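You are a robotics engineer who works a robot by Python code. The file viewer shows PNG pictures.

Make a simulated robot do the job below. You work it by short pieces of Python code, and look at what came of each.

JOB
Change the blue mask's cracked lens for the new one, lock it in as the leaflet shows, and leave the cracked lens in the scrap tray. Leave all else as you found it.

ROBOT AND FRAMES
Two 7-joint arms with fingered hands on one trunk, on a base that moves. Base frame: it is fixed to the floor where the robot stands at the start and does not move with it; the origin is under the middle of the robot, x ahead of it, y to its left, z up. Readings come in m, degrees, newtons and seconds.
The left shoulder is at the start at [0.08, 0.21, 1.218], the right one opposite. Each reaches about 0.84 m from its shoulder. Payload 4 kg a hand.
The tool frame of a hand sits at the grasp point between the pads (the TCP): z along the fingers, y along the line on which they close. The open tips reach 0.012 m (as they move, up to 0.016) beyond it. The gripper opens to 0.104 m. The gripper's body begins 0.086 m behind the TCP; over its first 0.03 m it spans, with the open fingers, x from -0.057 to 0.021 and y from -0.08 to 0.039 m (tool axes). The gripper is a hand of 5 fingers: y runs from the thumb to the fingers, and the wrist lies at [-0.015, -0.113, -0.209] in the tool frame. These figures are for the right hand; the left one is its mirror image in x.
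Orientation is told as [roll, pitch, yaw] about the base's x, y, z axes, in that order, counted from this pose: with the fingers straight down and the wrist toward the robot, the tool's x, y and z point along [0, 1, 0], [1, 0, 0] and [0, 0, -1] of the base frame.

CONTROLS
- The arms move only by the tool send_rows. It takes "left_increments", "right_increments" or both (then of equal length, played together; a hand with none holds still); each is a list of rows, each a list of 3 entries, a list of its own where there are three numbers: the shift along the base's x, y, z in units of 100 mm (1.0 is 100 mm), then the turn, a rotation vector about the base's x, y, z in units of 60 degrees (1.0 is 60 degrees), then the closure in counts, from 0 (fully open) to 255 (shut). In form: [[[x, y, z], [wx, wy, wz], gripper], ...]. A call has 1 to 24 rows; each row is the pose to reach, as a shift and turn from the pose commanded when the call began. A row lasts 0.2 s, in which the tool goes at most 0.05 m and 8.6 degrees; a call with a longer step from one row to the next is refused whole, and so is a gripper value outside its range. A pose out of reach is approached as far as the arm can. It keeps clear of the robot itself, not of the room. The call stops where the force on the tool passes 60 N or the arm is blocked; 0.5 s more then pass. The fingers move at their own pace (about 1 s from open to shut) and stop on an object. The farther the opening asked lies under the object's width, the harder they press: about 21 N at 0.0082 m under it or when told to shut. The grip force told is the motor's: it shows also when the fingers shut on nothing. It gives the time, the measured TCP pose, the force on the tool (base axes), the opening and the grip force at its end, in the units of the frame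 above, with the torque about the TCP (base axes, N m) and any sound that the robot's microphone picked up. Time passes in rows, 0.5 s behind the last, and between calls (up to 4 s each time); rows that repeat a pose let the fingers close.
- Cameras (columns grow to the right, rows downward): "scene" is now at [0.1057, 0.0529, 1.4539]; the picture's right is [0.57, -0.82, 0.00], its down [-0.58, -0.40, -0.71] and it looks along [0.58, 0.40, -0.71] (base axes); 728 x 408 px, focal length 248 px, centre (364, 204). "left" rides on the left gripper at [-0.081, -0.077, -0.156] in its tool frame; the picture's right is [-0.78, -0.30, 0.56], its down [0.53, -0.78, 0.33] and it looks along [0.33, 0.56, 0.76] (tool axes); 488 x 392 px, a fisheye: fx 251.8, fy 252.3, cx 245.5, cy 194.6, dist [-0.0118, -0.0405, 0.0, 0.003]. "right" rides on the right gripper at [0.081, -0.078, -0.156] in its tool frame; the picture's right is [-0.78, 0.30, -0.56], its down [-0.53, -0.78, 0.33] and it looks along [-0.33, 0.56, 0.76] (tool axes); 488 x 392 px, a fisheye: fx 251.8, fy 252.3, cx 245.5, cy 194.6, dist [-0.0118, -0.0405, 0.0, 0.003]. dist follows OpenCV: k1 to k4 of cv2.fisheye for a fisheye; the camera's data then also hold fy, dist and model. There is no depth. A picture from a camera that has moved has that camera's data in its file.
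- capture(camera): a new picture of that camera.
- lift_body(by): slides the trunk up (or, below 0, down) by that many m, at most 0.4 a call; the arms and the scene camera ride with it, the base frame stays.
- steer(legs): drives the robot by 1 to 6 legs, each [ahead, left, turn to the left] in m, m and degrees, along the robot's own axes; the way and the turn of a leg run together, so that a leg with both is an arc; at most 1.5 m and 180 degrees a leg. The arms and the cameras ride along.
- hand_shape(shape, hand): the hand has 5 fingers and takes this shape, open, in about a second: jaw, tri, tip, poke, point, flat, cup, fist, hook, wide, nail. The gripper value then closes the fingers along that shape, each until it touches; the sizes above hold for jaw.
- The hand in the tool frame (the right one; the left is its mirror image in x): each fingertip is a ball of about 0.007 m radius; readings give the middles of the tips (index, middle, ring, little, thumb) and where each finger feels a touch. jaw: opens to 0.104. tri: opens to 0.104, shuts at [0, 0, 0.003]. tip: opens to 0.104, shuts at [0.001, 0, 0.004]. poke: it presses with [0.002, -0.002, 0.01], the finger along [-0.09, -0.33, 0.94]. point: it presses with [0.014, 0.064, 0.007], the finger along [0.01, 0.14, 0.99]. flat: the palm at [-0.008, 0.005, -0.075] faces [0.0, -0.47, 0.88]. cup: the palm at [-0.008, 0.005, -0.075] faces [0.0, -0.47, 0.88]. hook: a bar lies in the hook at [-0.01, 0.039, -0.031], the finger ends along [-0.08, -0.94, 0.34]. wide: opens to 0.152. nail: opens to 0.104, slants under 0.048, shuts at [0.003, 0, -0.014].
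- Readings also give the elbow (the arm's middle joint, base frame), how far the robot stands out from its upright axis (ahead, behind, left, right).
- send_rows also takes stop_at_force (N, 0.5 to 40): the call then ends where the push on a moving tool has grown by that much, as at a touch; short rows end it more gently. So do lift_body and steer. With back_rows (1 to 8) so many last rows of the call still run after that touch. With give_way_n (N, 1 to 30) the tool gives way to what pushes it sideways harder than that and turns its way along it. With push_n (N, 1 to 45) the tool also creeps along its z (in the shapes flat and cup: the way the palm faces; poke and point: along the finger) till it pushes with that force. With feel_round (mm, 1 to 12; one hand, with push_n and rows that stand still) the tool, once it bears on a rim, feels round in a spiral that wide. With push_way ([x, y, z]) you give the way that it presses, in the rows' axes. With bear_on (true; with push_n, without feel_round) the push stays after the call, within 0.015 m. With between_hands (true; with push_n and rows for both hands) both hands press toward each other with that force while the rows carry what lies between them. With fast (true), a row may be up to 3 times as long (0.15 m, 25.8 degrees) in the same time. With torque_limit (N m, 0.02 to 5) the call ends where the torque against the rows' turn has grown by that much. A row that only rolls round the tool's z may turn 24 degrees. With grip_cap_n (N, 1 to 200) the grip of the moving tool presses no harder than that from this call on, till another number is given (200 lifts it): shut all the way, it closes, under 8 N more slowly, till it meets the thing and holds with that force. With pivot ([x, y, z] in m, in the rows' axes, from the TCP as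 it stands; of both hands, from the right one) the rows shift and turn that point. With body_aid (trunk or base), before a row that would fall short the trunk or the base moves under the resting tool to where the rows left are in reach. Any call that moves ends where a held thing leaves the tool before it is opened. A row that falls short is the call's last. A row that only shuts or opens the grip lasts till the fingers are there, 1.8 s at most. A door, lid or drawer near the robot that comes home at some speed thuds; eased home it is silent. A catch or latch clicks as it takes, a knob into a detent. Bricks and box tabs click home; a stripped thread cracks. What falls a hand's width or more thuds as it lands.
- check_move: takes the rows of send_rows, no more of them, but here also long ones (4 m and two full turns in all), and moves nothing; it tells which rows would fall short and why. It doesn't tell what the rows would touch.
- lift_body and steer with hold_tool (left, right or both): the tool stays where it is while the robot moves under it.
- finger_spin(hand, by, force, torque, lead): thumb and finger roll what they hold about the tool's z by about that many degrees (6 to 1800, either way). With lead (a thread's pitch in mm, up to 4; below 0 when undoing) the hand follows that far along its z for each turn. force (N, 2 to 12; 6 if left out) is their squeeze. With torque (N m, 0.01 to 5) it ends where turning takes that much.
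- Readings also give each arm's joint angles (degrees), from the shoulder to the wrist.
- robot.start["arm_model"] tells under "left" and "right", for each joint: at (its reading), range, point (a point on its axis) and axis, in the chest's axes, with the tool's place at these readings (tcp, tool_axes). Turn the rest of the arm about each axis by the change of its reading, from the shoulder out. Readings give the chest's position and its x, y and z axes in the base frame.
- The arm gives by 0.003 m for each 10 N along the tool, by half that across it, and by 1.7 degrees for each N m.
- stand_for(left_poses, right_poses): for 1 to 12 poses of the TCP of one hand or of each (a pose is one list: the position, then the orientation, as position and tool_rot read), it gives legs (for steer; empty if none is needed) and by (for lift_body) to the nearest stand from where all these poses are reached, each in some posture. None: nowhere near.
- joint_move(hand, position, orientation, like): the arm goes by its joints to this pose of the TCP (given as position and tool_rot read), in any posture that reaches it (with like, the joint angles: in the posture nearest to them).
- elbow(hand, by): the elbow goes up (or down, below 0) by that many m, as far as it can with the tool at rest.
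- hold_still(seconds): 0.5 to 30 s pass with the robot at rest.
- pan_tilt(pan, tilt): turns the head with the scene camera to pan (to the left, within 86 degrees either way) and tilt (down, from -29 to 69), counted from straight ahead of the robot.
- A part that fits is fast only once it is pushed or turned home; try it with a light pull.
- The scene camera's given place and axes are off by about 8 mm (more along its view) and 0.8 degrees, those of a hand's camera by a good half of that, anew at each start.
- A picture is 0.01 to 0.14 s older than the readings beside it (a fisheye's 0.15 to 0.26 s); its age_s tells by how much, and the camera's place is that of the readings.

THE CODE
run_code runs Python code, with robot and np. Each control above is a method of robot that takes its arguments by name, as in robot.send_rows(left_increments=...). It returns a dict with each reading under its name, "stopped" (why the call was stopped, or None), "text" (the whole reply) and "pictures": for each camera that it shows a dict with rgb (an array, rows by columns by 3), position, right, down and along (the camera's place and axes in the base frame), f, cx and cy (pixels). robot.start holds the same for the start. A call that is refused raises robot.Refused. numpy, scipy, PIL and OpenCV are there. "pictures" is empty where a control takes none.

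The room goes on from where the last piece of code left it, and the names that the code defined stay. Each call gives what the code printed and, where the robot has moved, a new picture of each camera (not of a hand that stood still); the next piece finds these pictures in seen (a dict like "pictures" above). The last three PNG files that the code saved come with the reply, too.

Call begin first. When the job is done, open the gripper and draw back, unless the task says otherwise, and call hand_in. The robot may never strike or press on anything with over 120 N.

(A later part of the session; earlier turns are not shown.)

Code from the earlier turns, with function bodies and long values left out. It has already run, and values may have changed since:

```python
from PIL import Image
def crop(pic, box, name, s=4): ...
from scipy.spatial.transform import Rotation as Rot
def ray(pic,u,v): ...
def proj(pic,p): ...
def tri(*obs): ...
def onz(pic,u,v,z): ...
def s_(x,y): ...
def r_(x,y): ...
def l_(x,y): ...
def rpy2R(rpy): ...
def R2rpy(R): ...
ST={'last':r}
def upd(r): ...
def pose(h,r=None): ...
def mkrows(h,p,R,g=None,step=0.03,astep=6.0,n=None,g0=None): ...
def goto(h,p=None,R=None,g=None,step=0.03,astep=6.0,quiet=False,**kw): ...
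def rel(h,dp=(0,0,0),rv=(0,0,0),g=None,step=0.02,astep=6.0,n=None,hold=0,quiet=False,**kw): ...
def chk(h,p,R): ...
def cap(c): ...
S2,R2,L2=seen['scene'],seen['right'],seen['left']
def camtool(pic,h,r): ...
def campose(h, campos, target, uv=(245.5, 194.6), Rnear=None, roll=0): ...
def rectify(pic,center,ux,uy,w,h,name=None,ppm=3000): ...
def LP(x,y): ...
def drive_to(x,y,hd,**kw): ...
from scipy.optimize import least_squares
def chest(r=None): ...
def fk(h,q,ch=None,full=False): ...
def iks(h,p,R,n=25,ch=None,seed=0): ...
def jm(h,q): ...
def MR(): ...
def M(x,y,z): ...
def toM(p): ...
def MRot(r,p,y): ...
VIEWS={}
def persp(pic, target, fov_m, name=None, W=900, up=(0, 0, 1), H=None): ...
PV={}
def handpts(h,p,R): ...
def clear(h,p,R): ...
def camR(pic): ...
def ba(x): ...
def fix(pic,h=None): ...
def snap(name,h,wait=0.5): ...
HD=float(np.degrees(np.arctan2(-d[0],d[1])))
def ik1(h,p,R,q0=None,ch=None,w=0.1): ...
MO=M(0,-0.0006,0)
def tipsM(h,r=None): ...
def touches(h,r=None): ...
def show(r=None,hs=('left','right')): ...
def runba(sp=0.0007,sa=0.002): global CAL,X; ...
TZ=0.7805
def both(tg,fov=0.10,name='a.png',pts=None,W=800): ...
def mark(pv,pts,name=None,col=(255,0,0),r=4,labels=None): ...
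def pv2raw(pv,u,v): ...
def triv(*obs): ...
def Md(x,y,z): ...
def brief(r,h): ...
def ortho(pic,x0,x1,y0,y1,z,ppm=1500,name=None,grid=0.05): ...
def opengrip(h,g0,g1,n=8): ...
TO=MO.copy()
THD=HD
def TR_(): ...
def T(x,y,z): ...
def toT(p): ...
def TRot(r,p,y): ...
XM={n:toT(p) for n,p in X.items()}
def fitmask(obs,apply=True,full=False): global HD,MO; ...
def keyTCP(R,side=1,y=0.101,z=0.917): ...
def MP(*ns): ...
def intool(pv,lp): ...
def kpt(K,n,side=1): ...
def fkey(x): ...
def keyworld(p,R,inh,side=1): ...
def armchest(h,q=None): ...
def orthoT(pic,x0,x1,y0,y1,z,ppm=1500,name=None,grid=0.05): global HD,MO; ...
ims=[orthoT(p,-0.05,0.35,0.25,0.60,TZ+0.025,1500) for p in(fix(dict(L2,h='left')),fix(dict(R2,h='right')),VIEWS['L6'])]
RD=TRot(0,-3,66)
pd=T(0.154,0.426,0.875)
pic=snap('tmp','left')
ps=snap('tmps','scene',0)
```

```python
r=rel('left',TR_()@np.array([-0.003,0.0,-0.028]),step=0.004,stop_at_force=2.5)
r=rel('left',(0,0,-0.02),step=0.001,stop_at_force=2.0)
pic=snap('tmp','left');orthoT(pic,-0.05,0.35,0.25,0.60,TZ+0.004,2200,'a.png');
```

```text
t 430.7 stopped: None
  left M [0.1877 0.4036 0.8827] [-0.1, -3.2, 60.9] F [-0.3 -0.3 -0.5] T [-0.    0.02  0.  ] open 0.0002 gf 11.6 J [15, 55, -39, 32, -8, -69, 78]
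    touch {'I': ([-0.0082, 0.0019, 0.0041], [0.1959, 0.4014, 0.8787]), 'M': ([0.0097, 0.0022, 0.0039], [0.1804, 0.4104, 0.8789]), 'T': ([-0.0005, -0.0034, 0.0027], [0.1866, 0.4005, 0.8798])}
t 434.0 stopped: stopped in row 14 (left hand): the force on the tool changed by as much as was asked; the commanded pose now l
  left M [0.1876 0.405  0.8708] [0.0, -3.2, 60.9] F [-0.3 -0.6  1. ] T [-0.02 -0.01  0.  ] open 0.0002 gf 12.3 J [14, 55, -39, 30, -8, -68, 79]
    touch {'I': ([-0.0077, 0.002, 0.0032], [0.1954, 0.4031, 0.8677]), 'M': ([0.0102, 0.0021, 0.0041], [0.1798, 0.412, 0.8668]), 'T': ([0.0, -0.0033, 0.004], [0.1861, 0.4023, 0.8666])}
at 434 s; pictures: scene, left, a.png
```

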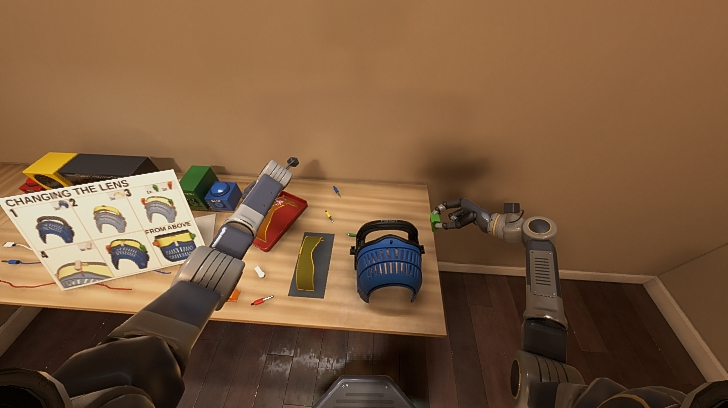

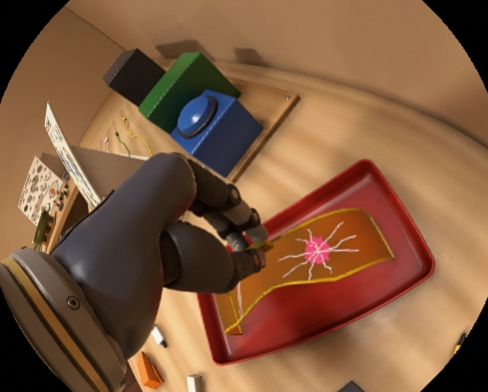

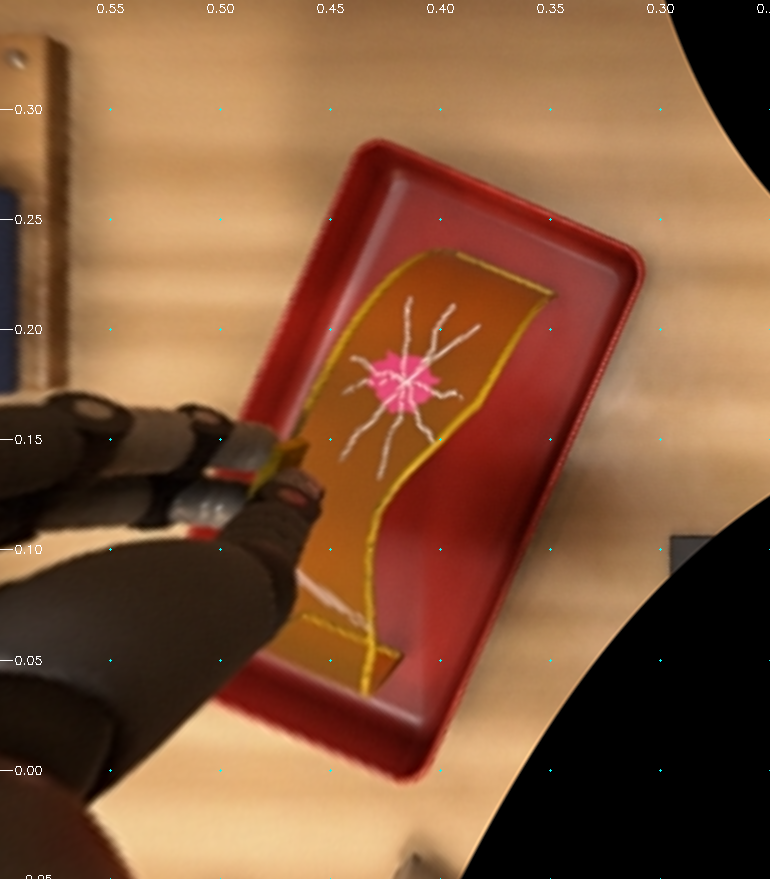

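```python
r=opengrip('left',250,205,8)
r=rel('left',(0,0,0.06),step=0.006)
pic=snap('tmp','left');persp(pic,T(0.15,0.41,0.81),0.34,'a.png',800)
goto('left',T(-0.02,0.33,0.97),TRot(0,0,20),quiet=True);snap('n1','left')
PV['n1']=persp(VIEWS['n1'],T(-0.01,0.245,0.83),0.26,'b.png',1100)
goto('left',T(-0.03,0.29,0.94),TRot(0,-3,90));snap('n2','left');print(toT(ST['last']['left_elbow']))
PV['n2']=persp(VIEWS['n2'],T(-0.01,0.245,0.83),0.26,'c.png',1100)
```

```text
t 439.5 stopped: None
  left M [0.1871 0.4037 0.9306] [-0.1, -3.2, 60.9] F [-0.4 -0.6 -0.1] T [-0.01 -0.02  0.  ] open 0.0206 gf 0.1 J [17, 56, -38, 41, -8, -77, 74]
t 445.6 stopped: None
  left M [-0.0068  0.286   0.9416] [-0.2, -2.8, 85.0] F [ 0.2 -0.7 -0.3] T [-0.04  0.02  0.03] open 0.0207 gf 0.1 J [-8, 28, -10, 83, -38, -116, 89]
[-0.3126  0.244   1.0221]
at 446 s; pictures: scene, left, a.png, b.png, c.png
```

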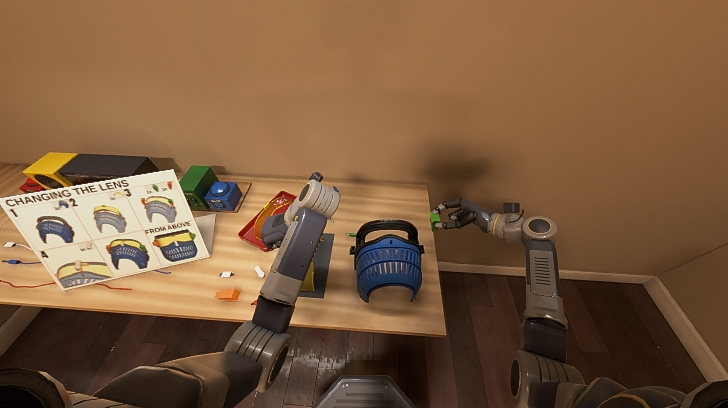

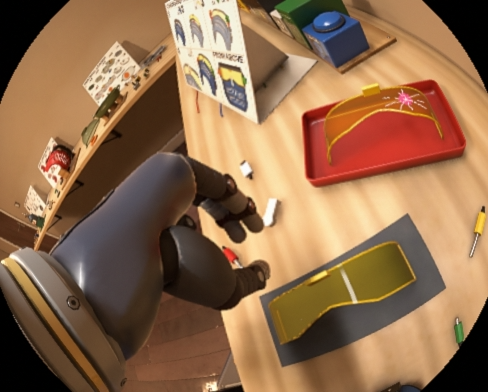

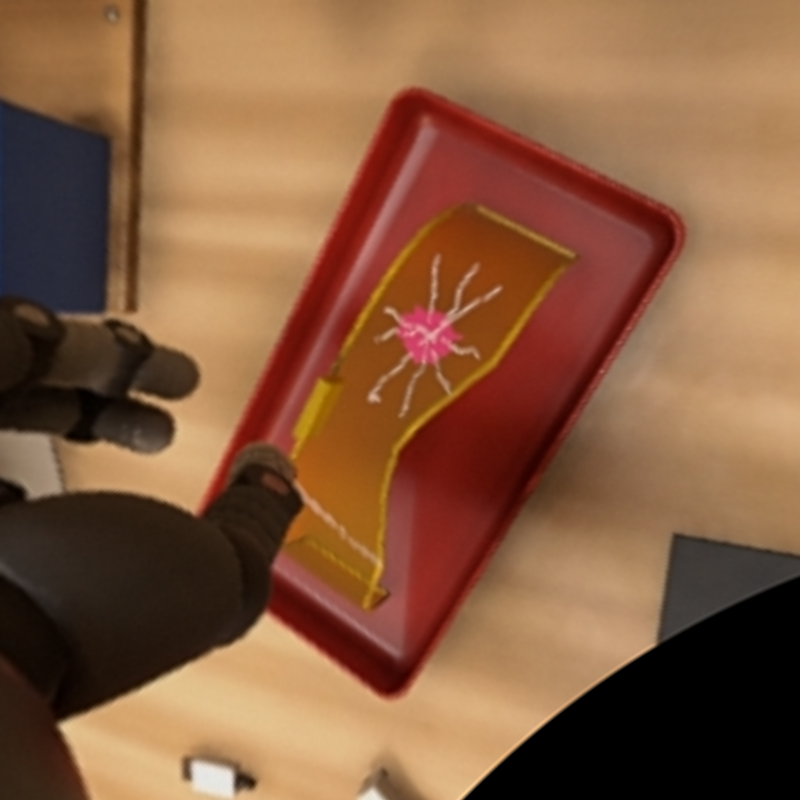

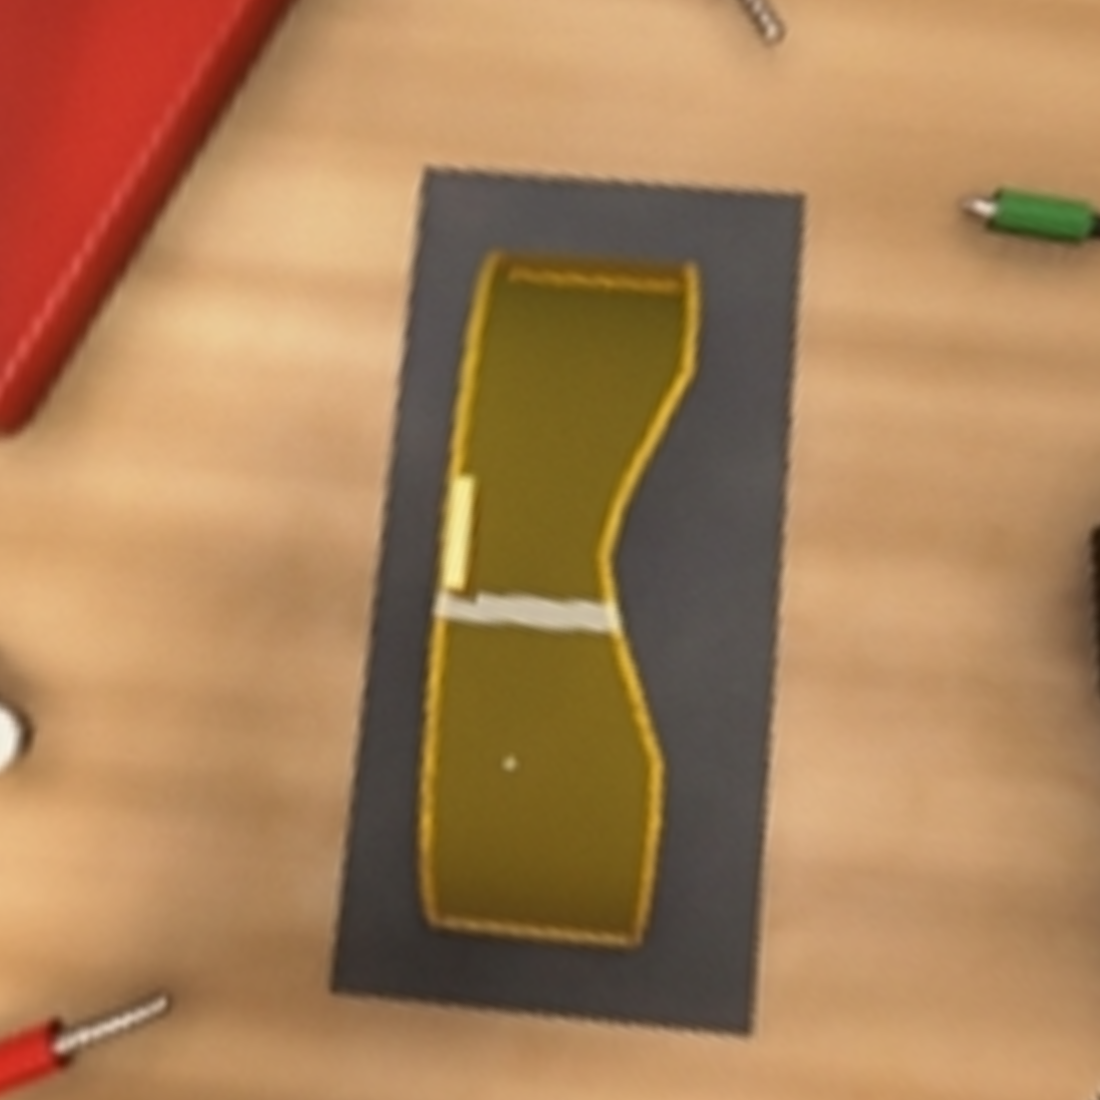

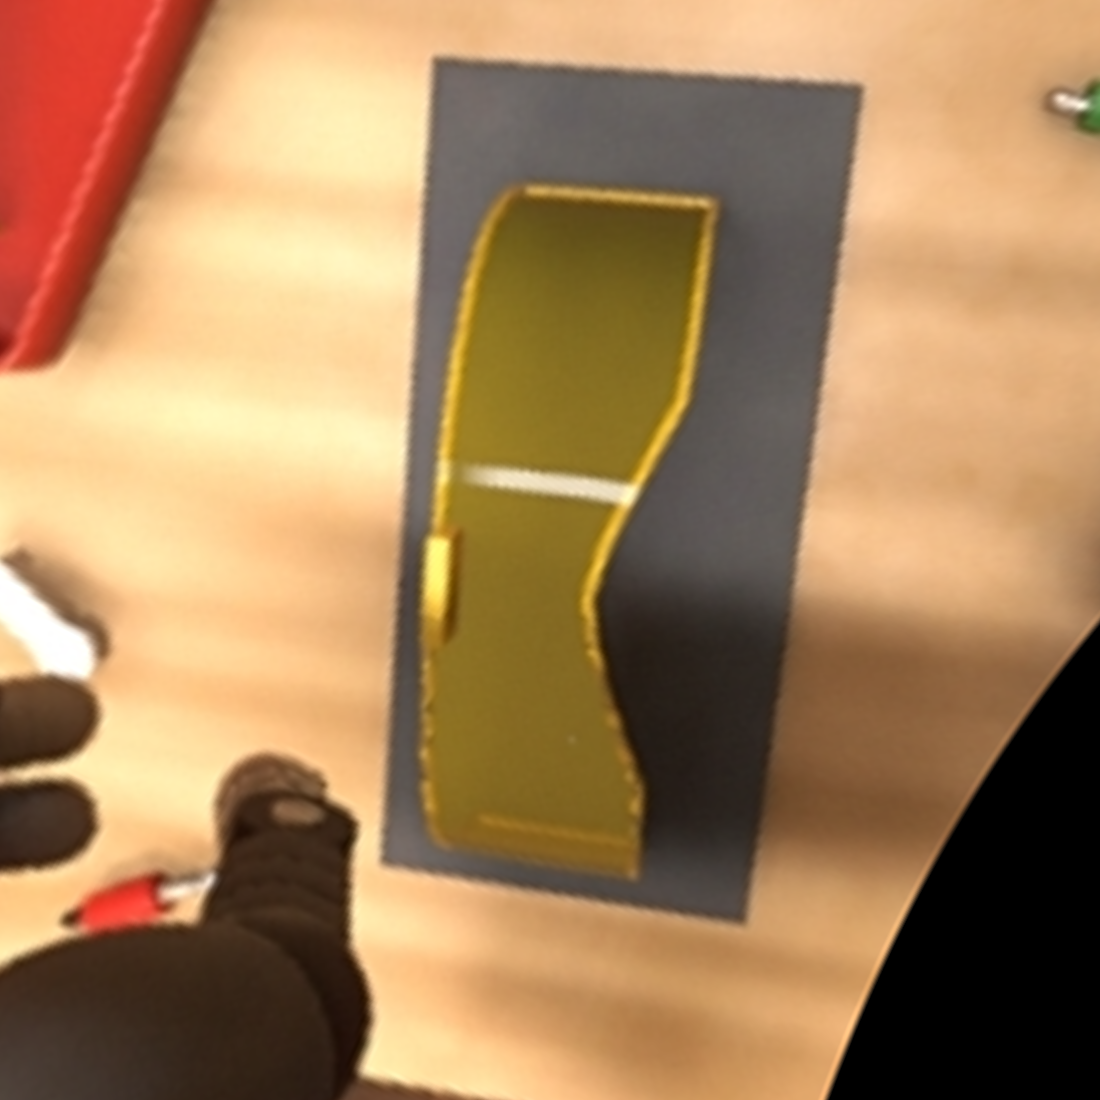

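```python
NO={'n1':dict(tFR=(455,476),tNR=(474,477),tFL=(444,586),tNL=(464,588),nose=(606,553),ncR=(691,370),ncL=(657,762),eLF=(433,920),eLN=(637,941),eRF=(510,274),eRN=(686,287),m1=(426,167),m2=(805,195),m3=(752,1035),m4=(331,992)),
'n2':dict(tFR=(428,535),tNR=(449,537),tFL=(421,645),tNL=(443,647),nose=(589,598),ncR=(685,402),ncL=(640,783),eRF=(524,189),eRN=(714,204),eLF=(480,820),eLN=(628,842),m1=(435,57),m2=(863,87),m3=(746,923),m4=(381,863))}
NL={}
for n in NO['n1']:
    p,e=tri(*[(PV[v],*NO[v][n]) for v in NO]);NL[n]=toT(p);print(n,NL[n],e)
```

```text
tFR [-0.0019  0.2651  0.8673] [0.0005, 0.0005]
tNR [-0.0018  0.2608  0.867 ] [0.0003, 0.0003]
tFL [-0.0253  0.2647  0.8681] [0.0004, 0.0004]
tNL [-0.0254  0.2604  0.8672] [0.0002, 0.0002]
nose [-0.0137  0.2319  0.856 ] [0.0002, 0.0002]
ncR [0.0295 0.2166 0.8528] [0.0002, 0.0002]
ncL [-0.057   0.217   0.8486] [0.0, 0.0]
eLF [-0.1033  0.2666  0.7836] [0.002, 0.002]
eLN [-0.1019  0.2179  0.7881] [0.0027, 0.0027]
eRF [0.0748 0.266  0.7858] [0.0006, 0.0006]
eRN [0.0749 0.2166 0.7859] [0.0007, 0.0007]
m1 [0.1061 0.2933 0.7829] [0.0002, 0.0002]
m2 [0.1056 0.1842 0.7835] [0.0001, 0.0001]
m3 [-0.1238  0.1839  0.7818] [0.0002, 0.0002]
m4 [-0.1239  0.294   0.7811] [0.0004, 0.0004]
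at 446 s; pictures: none, as the robot has not moved
```

```python
LM=dict(tFR=[0.0239,-0.0118,0.9823],tNR=[0.0195,-0.0118,0.9823],tFL=[0.0239,0.0118,0.9823],tNL=[0.0195,0.0118,0.9823],nose=[-0.009,0,0.971],ncR=[-0.0243,-0.0432,0.9655],ncL=[-0.0243,0.0432,0.9655],
        eRF=[0.0253,-0.089,0.900],eRN=[-0.0242,-0.089,0.900],eLF=[0.0253,0.089,0.900],eLN=[-0.0242,0.089,0.900])
r=upd(robot.lift_body(by=0.05));show()
RN=TRot(0,-3,90)
goto('left',T(-0.0136,0.2627,0.92),RN,g=215,step=0.015)
goto('left',T(-0.0136,0.2627,0.889),RN,step=0.008);print(toT(pose('left')[0]))
pic=snap('tmp','left');pv=persp(pic,T(0,0.25,0.85),0.14,None,1000);mark(pv,[T(*NL[n]) for n in LM],'a.png');
```

```text
t 447.3 stopped: None
  left M [-0.0071  0.2857  0.991 ] [-0.1, -3.0, 84.7] F [0.5 0.4 0.3] T [0.02 0.   0.04] open 0.0207 gf 0.1 J [-10, 28, -9, 83, -39, -115, 88]
  right M [ 0.0456 -0.1425  1.0088] [60.1, 0.0, -0.0] F [-0.1  0.2 -0.1] T [-0.01  0.01  0.  ] open 0.0203 gf 7.7 J [43, 27, -25, 68, 76, -73, -9]
    touch {'I': ([0.0093, 0.0142, 0.0054], [0.0598, -0.1332, 1.0142]), 'M': ([-0.0091, 0.013, 0.0042], [0.0586, -0.1434, 0.9988]), 'T': ([0.0017, -0.0131, 0.0028], [0.0325, -0.1392, 1.0089])}
t 449.3 stopped: None
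  left M [0.0067 0.2607 0.9207] [-0.2, -3.0, 84.8] F [ 0.6 -0.1 -0.4] T [-0.04 -0.02  0.01] open 0.0177 gf 0.0 J [-13, 28, -8, 69, -36, -106, 100]
t 450.5 stopped: None
  left M [0.0105 0.258  0.8887] [0.4, -3.1, 84.7] F [-0.6 -0.5 -0.6] T [ 0.    0.01 -0.01] open 0.0177 gf 0.0 J [-14, 28, -8, 62, -35, -102, 103]
[-0.011   0.2618  0.8887]
at 451 s; pictures: scene, right, left, a.png
```

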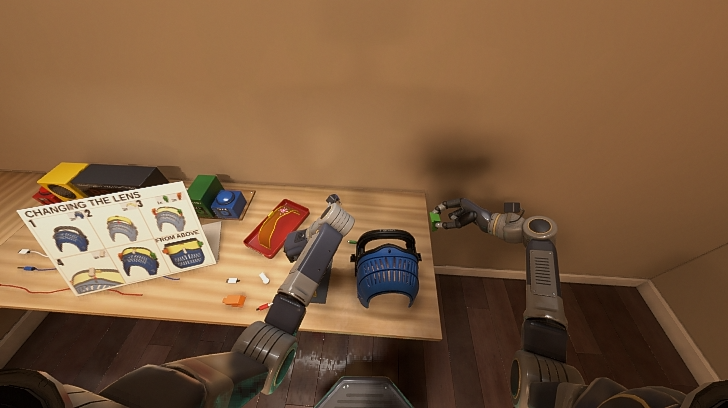

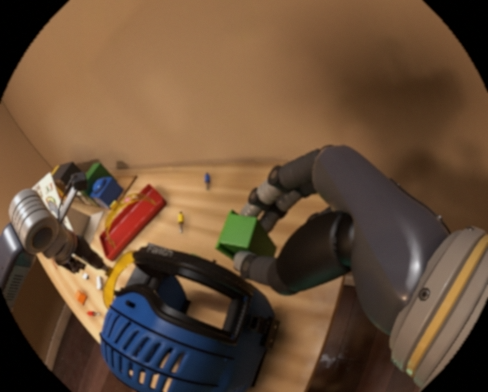

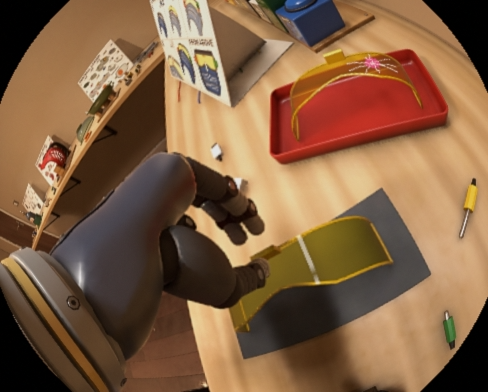

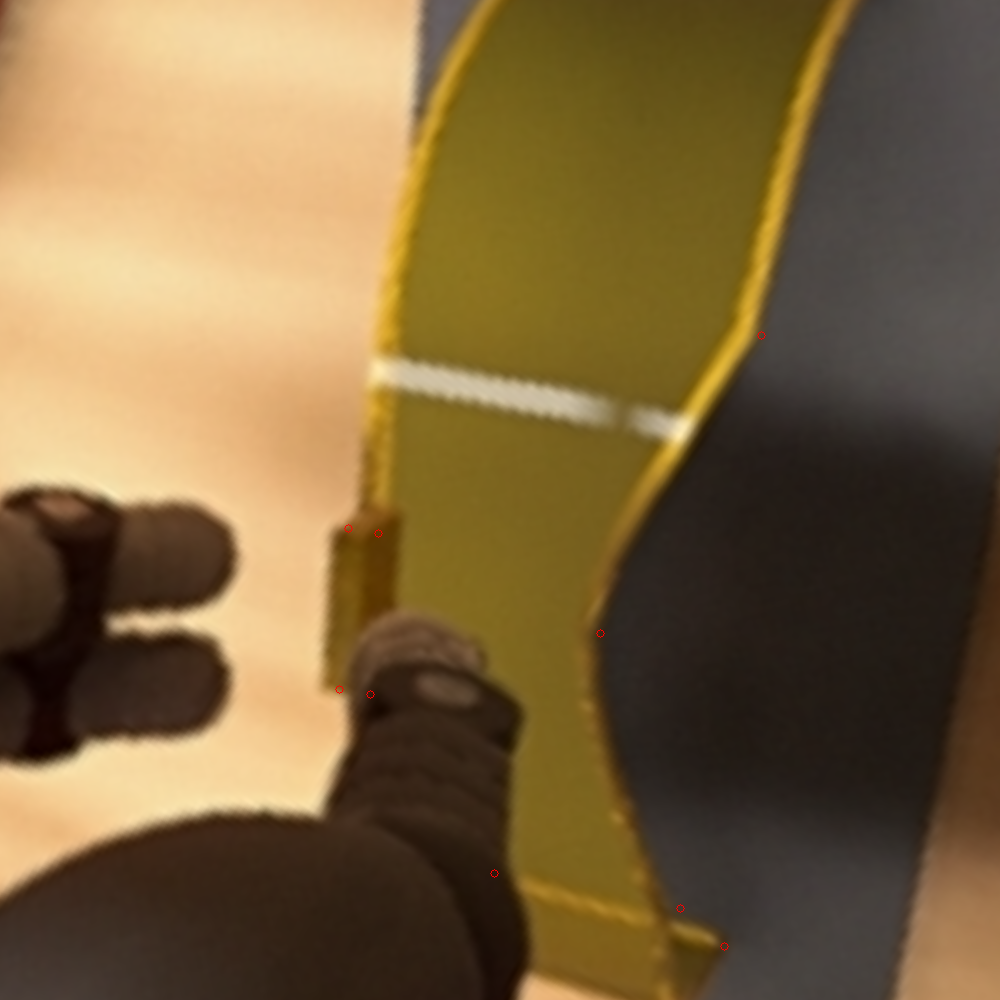

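```python
def Td(x,y,z): return TR_()@np.array([x,y,z],float)
r=rel('left',Td(-0.0025,0.003,-0.008),step=0.003,quiet=True)
r=rel('left',(0,0,-0.016),step=0.001,stop_at_force=2.2);print(toT(pose('left')[0]))
r=rel('left',g=255,hold=2,grip_cap_n=14);print(r['left_fingertips'])
pic=snap('nl0','left');PV['nl0']=persp(pic,T(0,0.25,0.84),0.20,None,900);a=mark(PV['nl0'],[T(*NL[n]) for n in LM])
r=rel('left',(0,0,0.025),step=0.003);print(r['left_fingertips'])
pic=snap('nl1','left',1.5);PV['nl1']=persp(pic,T(0,0.25,0.865),0.20,None,900);b=mark(PV['nl1'],[T(*NL[n])+[0,0,0.025] for n in LM])
Image.fromarray(np.hstack([a,b])).save('a.png')
```

```text
t 455.7 stopped: stopped in row 16 (left hand): the force on the tool changed by as much as was asked; the commanded pose now l
  left M [0.0085 0.2626 0.8685] [0.5, -2.9, 84.6] F [-0.4 -0.2  0.3] T [ 0.02 -0.02  0.  ] open 0.0152 gf 0.0 J [-14, 27, -8, 60, -35, -99, 105]
    touch {'T': ([-0.0037, -0.0193, 0.0126], [0.0103, 0.2437, 0.8549])}
[-0.0134  0.2662  0.8685]
t 457.2 stopped: None
  left M [0.0067 0.2616 0.8685] [0.5, -3.0, 84.7] F [-0.4  0.2  0.2] T [ 0.02 -0.02  0.02] open 0.0028 gf 13.8 J [-14, 27, -8, 60, -35, -99, 105]
    touch {'I': ([-0.0078, 0.0022, 0.0032], [0.0147, 0.2633, 0.8654]), 'M': ([0.0091, 0.0026, 0.003], [-0.0021, 0.2652, 0.8657]), 'T': ([0.0001, -0.0024, 0.0031], [0.0064, 0.2594, 0.8653])}
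   + left_mean force [0.22, 0.23, 0.7]
   + right_mean force [-0.07, 0.13, -0.29]
[[-0.008, 0.0073, 0.0037], [0.0091, 0.008, 0.0029], [0.0239, -0.0068, -0.0595], [0.036, -0.0068, -0.0662], [-0.0002, -0.0082, 0.0019]]
t 459.8 stopped: None
  left M [0.0086 0.2621 0.8945] [0.4, -3.0, 84.7] F [ 0.2 -0.1 -1.1] T [ 0.03 -0.02 -0.03] open 0.0028 gf 13.8 J [-14, 28, -8, 64, -35, -102, 102]
    touch {'I': ([-0.008, 0.002, 0.0026], [0.0168, 0.2635, 0.892]), 'M': ([0.0092, 0.003, 0.0033], [-0.0002, 0.2661, 0.8914]), 'T': ([0.0006, -0.0033, 0.0027], [0.0077, 0.259, 0.8916])}
[[-0.008, 0.0073, 0.0037], [0.0091, 0.008, 0.0029], [0.0262, -0.0056, -0.0653], [0.0374, -0.0064, -0.0701], [-0.0002, -0.0082, 0.0019]]
at 461 s; pictures: scene, left, a.png
```

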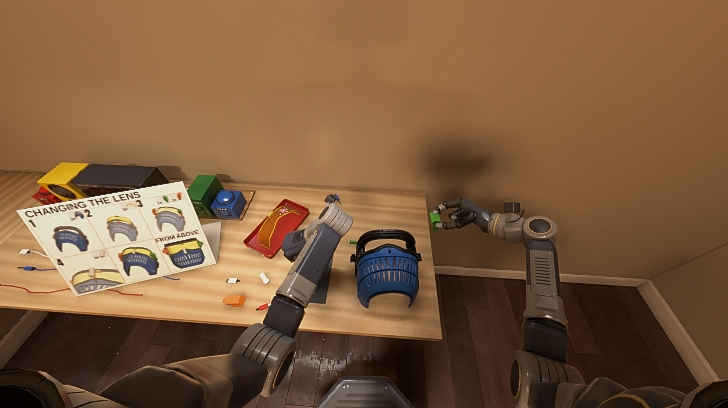

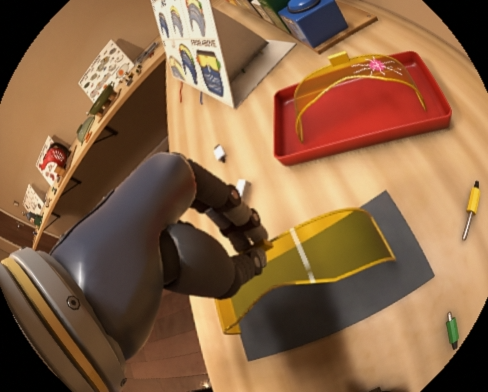

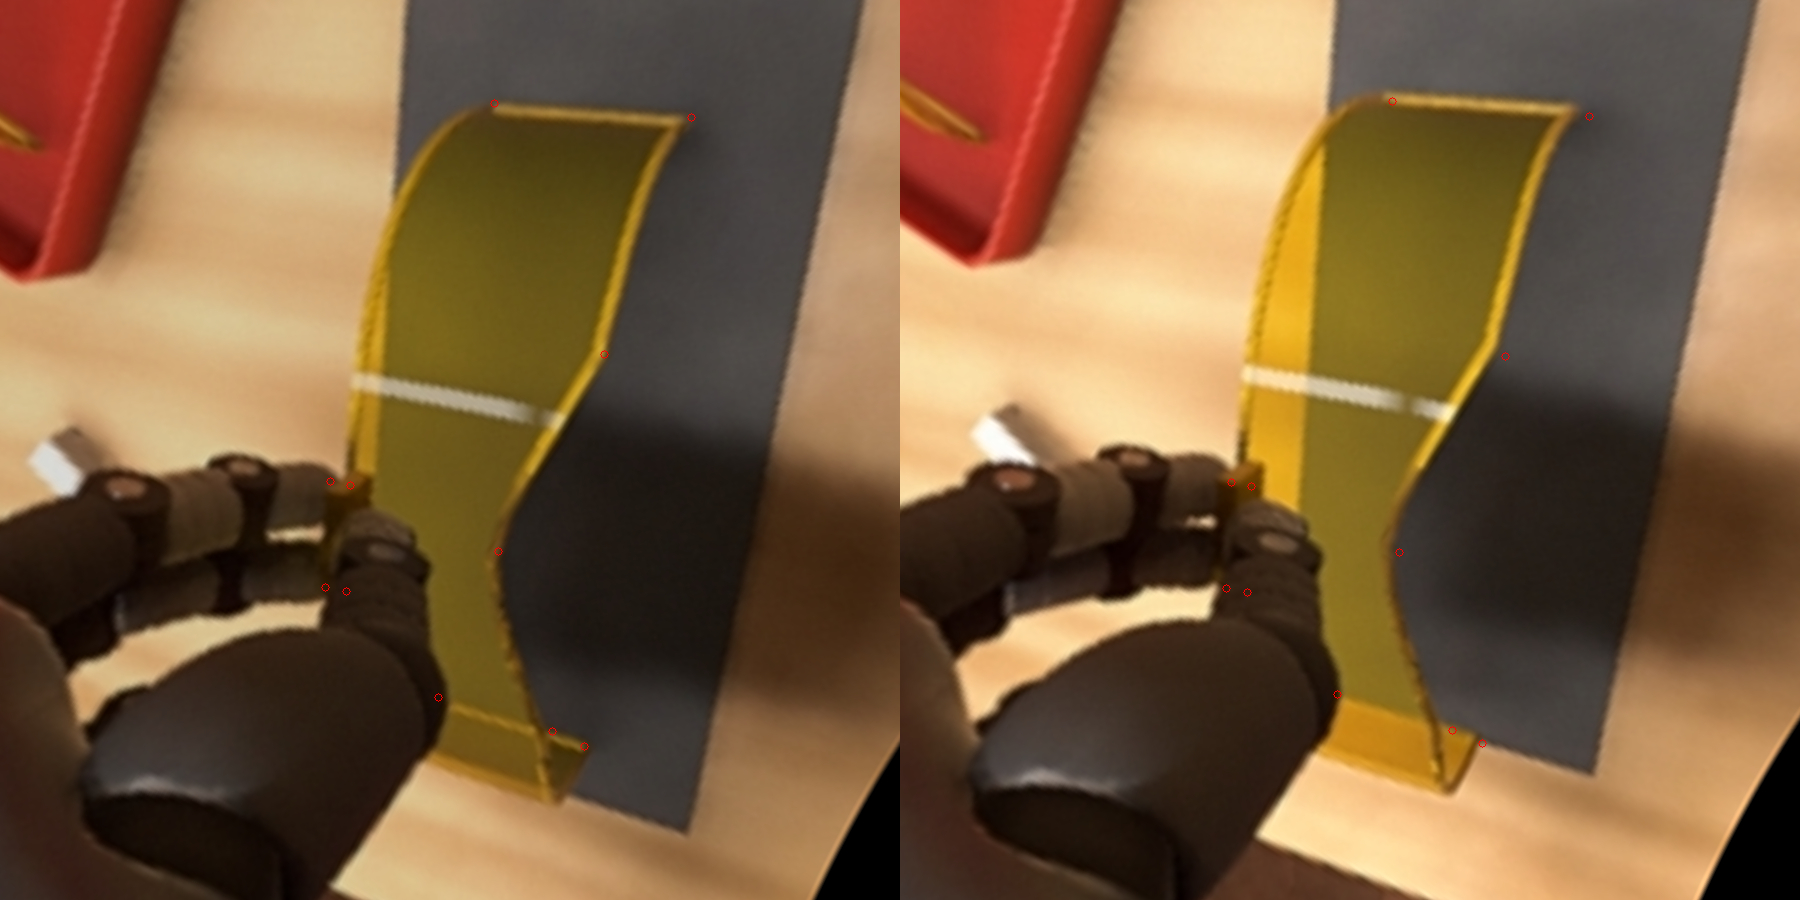

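```python
goto('left',T(-0.01,0.265,0.96),TRot(0,-3,75),step=0.01,astep=3,quiet=True)
goto('left',T(0.02,0.26,1.10),MRot(0,-3,0),step=0.012,astep=4)
goto('right',M(0.045,-0.165,0.97),MRot(60,0,0),step=0.012,quiet=True)
goto('left',M(0.0217,0.0,1.10),MRot(0,-3,0),step=0.015)
goto('left',M(0.0217,0.0,1.035),MRot(0,-3,0),step=0.006,stop_at_force=2.5)
pl=snap('nl2l','left');PV['nl2l']=persp(pl,M(0,-0.02,0.96),0.26,'a.png',1200)
pr=snap('nl2r','right',0);PV['nl2r']=persp(pr,M(0,-0.03,0.96),0.24,'b.png',1100)
```

```text
t 467.6 stopped: None
  left M [0.041  0.2537 1.0995] [-0.2, -2.8, 0.4] F [-0.9 -0.2 -0.2] T [-0.01 -0.03  0.03] open 0.0031 gf 14.2 J [6, 30, -9, 106, 1, -96, 6]
    touch {'I': ([-0.0089, 0.0018, 0.0035], [0.043, 0.2448, 1.0961]), 'M': ([0.009, 0.0027, 0.0036], [0.0438, 0.2627, 1.096]), 'T': ([-0.0007, -0.0027, 0.0031], [0.0385, 0.253, 1.0963])}
t 473.1 stopped: None
  left M [ 0.0198 -0.0025  1.0986] [-0.1, -2.8, -0.1] F [ 0.9 -0.8 -0.9] T [-0.03 -0.01 -0.01] open 0.0016 gf 13.4 J [-25, 43, -22, 86, -13, -98, 41]
    touch {'I': ([-0.0092, 0.002, 0.0028], [0.022, -0.0117, 1.0959]), 'M': ([0.0101, 0.0022, 0.0029], [0.0222, 0.0076, 1.0958]), 'T': ([0.0, -0.0032, 0.0037], [0.0168, -0.0025, 1.0947])}
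t 476.0 stopped: None
  left M [0.0213 0.0018 1.0359] [-0.1, -2.8, -0.1] F [-0.1  1.  -0.2] T [-0.02  0.01 -0.01] open 0.0015 gf 14.4 J [-24, 36, -23, 84, -15, -89, 44]
    touch {'I': ([-0.0077, 0.002, 0.0029], [0.0234, -0.0059, 1.0331]), 'M': ([0.0081, 0.0022, 0.0034], [0.0237, 0.0099, 1.0326]), 'T': ([-0.0004, -0.0025, 0.0031], [0.0189, 0.0014, 1.0327])}
at 476 s; pictures: scene, right, left, a.png, b.png
```

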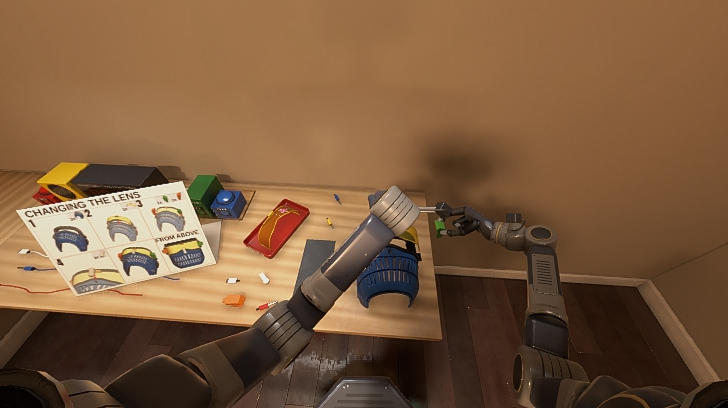

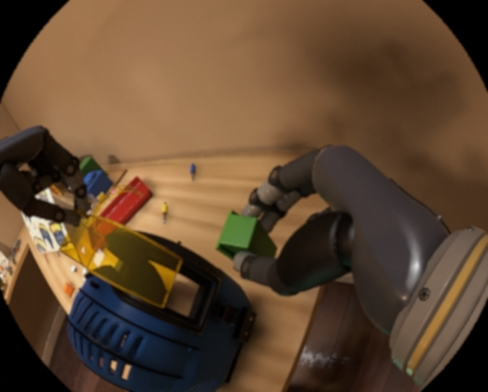

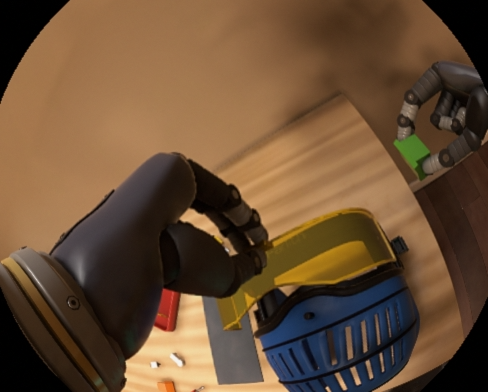

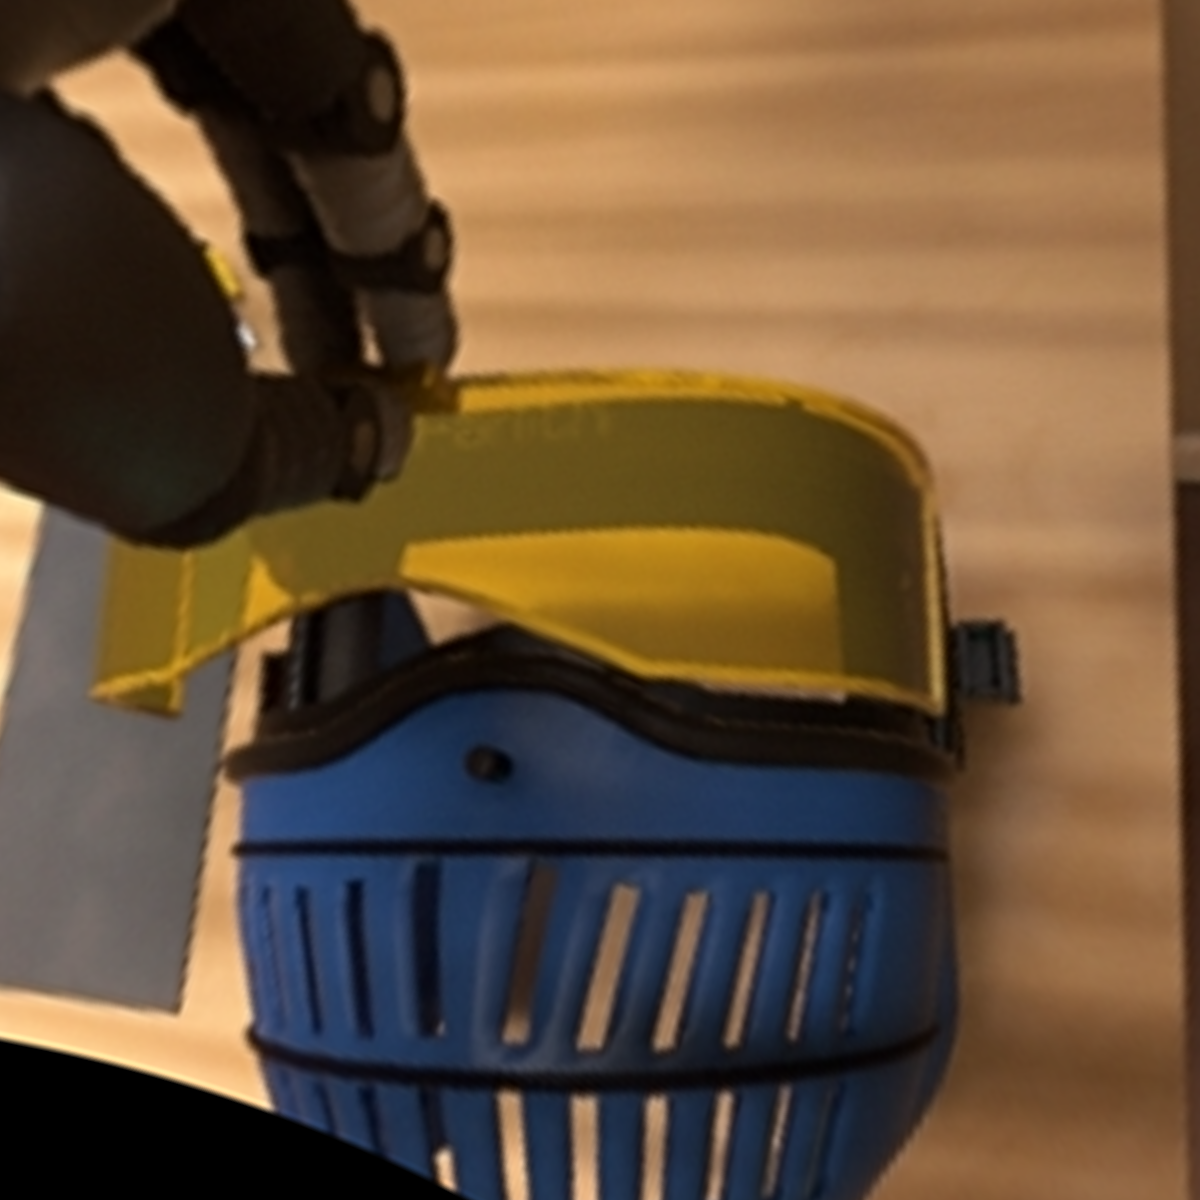

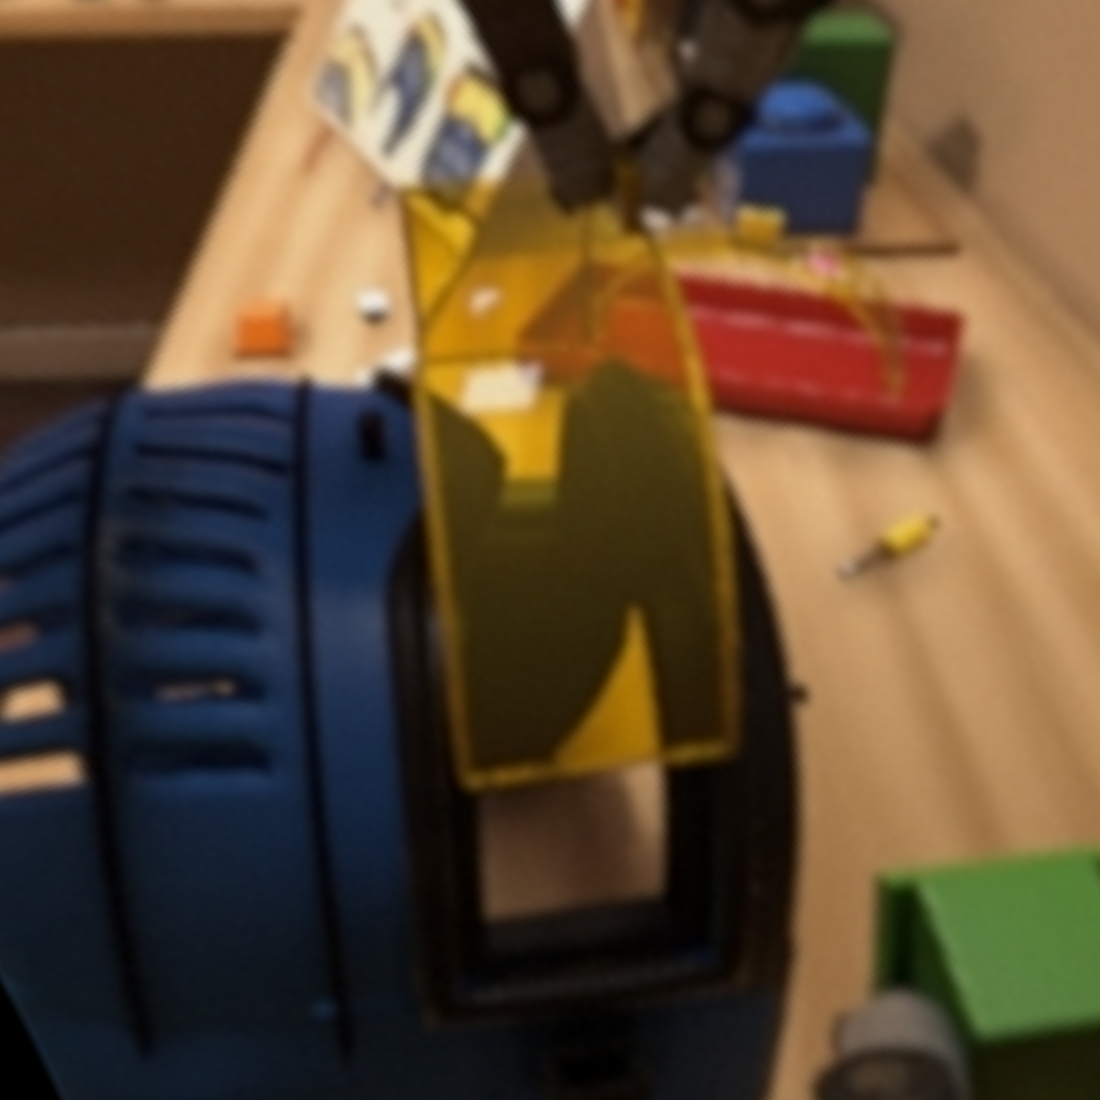

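```python
XM['sockR']=np.array([-0.0005,-0.1045,0.884]);XM['sockL']=np.array([-0.0005,0.1045,0.884])
def fitrel(model,cen,obs,mobs,x0=None,sig=0.0005,sv=0.002,prior=None,R0_=None):
    # pose of a held part in the mask frame; views get small offsets, anchored on mask landmarks
    vs=list(obs);cen=np.array(cen,float);R0_=np.eye(3) if R0_ is None else R0_
    def f(x):
        R=Rot.from_rotvec(x[3:6]).as_matrix()@R0_;dv=x[6:].reshape(-1,3);res=[dv.ravel()/sv]
        if prior is not None: res.append((x[:6]-prior[0])/prior[1])
        for i,v in enumerate(vs):
            for n,uv in obs[v].items():
                c,d=ray(PV[v],*uv);q=M(*(cen+x[:3]+R@(np.array(model[n])-cen)))-c-dv[i];res.append((q-d*(q@d))/sig)
            for n,uv in mobs.get(v,{}).items():
                c,d=ray(PV[v],*uv);q=M(*XM[n])-c-dv[i];res.append((q-d*(q@d))/(sig*(3 if n[0] in 'al' else 1)))
        return np.concatenate(res)
    s=least_squares(f,np.r_[np.zeros(6) if x0 is None else x0,np.zeros(3*len(vs))],loss='soft_l1',x_scale=0.001)
    sd=np.sqrt(np.diag(np.linalg.inv(s.jac.T@s.jac)))
    print('shift mm',(s.x[:3]*1000).round(1),'+-',(sd[:3]*1000).round(1),'rot deg',np.degrees(s.x[3:6]).round(1),'+-',np.degrees(sd[3:6]).round(1),'rms',np.sqrt(np.mean(s.fun**2)).round(2),'max',np.abs(s.fun).max().round(1),'views',(s.x[6:].reshape(-1,3)@MR()*1000).round(1).tolist())
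    return s.x
x=fitrel(LM,[0.0217,0,0.981],
 {'nl2l':dict(nose=(400,582),ncR=(640,670),eRN=(936,708),eRF=(930,503),eLN=(176,712),tNR=(440,385)),'nl2r':dict(eRN=(472,783),eRF=(733,748),eLN=(423,364),eLF=(592,352),nose=(472,225))},
 {'nl2l':dict(peg=(485,762),aR1f=(543,869),aR1n=(516,1044),aL1f=(427,864),aL1n=(432,1036),l1R=(948,855),l2R=(940,1030),sockR=(980,660)),'nl2r':dict(peg=(371,420),l1R=(346,1058),l2R=(149,1055),stR=(799,693))},x0=[0,0,0.05,0,0,0])
```

```text
shift mm [ 0.9  0.8 53.5] +- [0.7 0.7 0.9] rot deg [-1.4 -2.  -1.8] +- [0.3 0.4 0.2] rms 1.68 max 9.9 views [[1.8, 0.2, 2.7], [1.5, 0.3, 1.9]]
at 476 s; pictures: none, as the robot has not moved
```

```python
x=fitrel(LM,[0.0217,0,0.981],
 {'nl2l':dict(nose=(400,582),ncR=(640,670),eRN=(936,708),eRF=(930,503),eLN=(176,712),tNR=(440,385)),'nl2r':dict(eRN=(472,783),eRF=(733,748),eLN=(423,364),eLF=(592,352))},
 {'nl2l':dict(peg=(485,762),aR1f=(543,869),aR1n=(516,1044),aL1f=(427,864),aL1n=(432,1036),l1R=(948,855),l2R=(940,1030),sockR=(980,660)),'nl2r':dict(peg=(371,420),l1R=(346,1058),l2R=(149,1055),stR=(799,693))},x0=[0,0,0.05,0,0,0])
rv=-MR()@np.degrees(x[3:6])
r=rel('left',Md(-x[0],-x[1],-(x[2]-0.02)),rv,step=0.003,stop_at_force=2.5)
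def lens_overlay(nm,dz):
    pl=snap(nm+'l','left');PV[nm+'l']=persp(pl,M(0,-0.02,0.95),0.26,None,1200)
    pr=snap(nm+'r','right',0);PV[nm+'r']=persp(pr,M(0,-0.03,0.95),0.24,None,1100)
    pts=[M(*LM[n])+[0,0,dz] for n in LM]
    for k,f in(('l','a.png'),('r','b.png')):
        pv=dict(PV[nm+k]);pv['rgb']=mark(pv,MP('peg','l1R','l2R','stR','sockR','aR1f','aL1f'),None,(0,255,0));mark(pv,pts,f)
lens_overlay('nl3',0.02)
```

```text
shift mm [ 1.6  1.1 52.5] +- [0.7 0.7 0.9] rot deg [-1.2 -1.7 -1.8] +- [0.3 0.4 0.2] rms 1.53 max 9.3 views [[2.1, 0.5, 2.3], [1.3, -0.3, 2.4]]
t 479.1 stopped: None
  left M [0.0221 0.002  1.0026] [1.1, -1.3, 1.3] F [-0.5  0.3 -0.4] T [-0.01  0.   -0.02] open 0.001 gf 14.0 J [-24, 34, -23, 79, -16, -86, 47]
    touch {'I': ([-0.0083, 0.0015, 0.004], [0.0238, -0.0062, 0.9985]), 'M': ([0.0102, 0.0015, 0.0045], [0.0234, 0.0123, 0.9983]), 'T': ([0.0002, -0.0028, 0.0025], [0.0193, 0.0022, 1.0])}
at 480 s; pictures: scene, left, a.png, b.png
```

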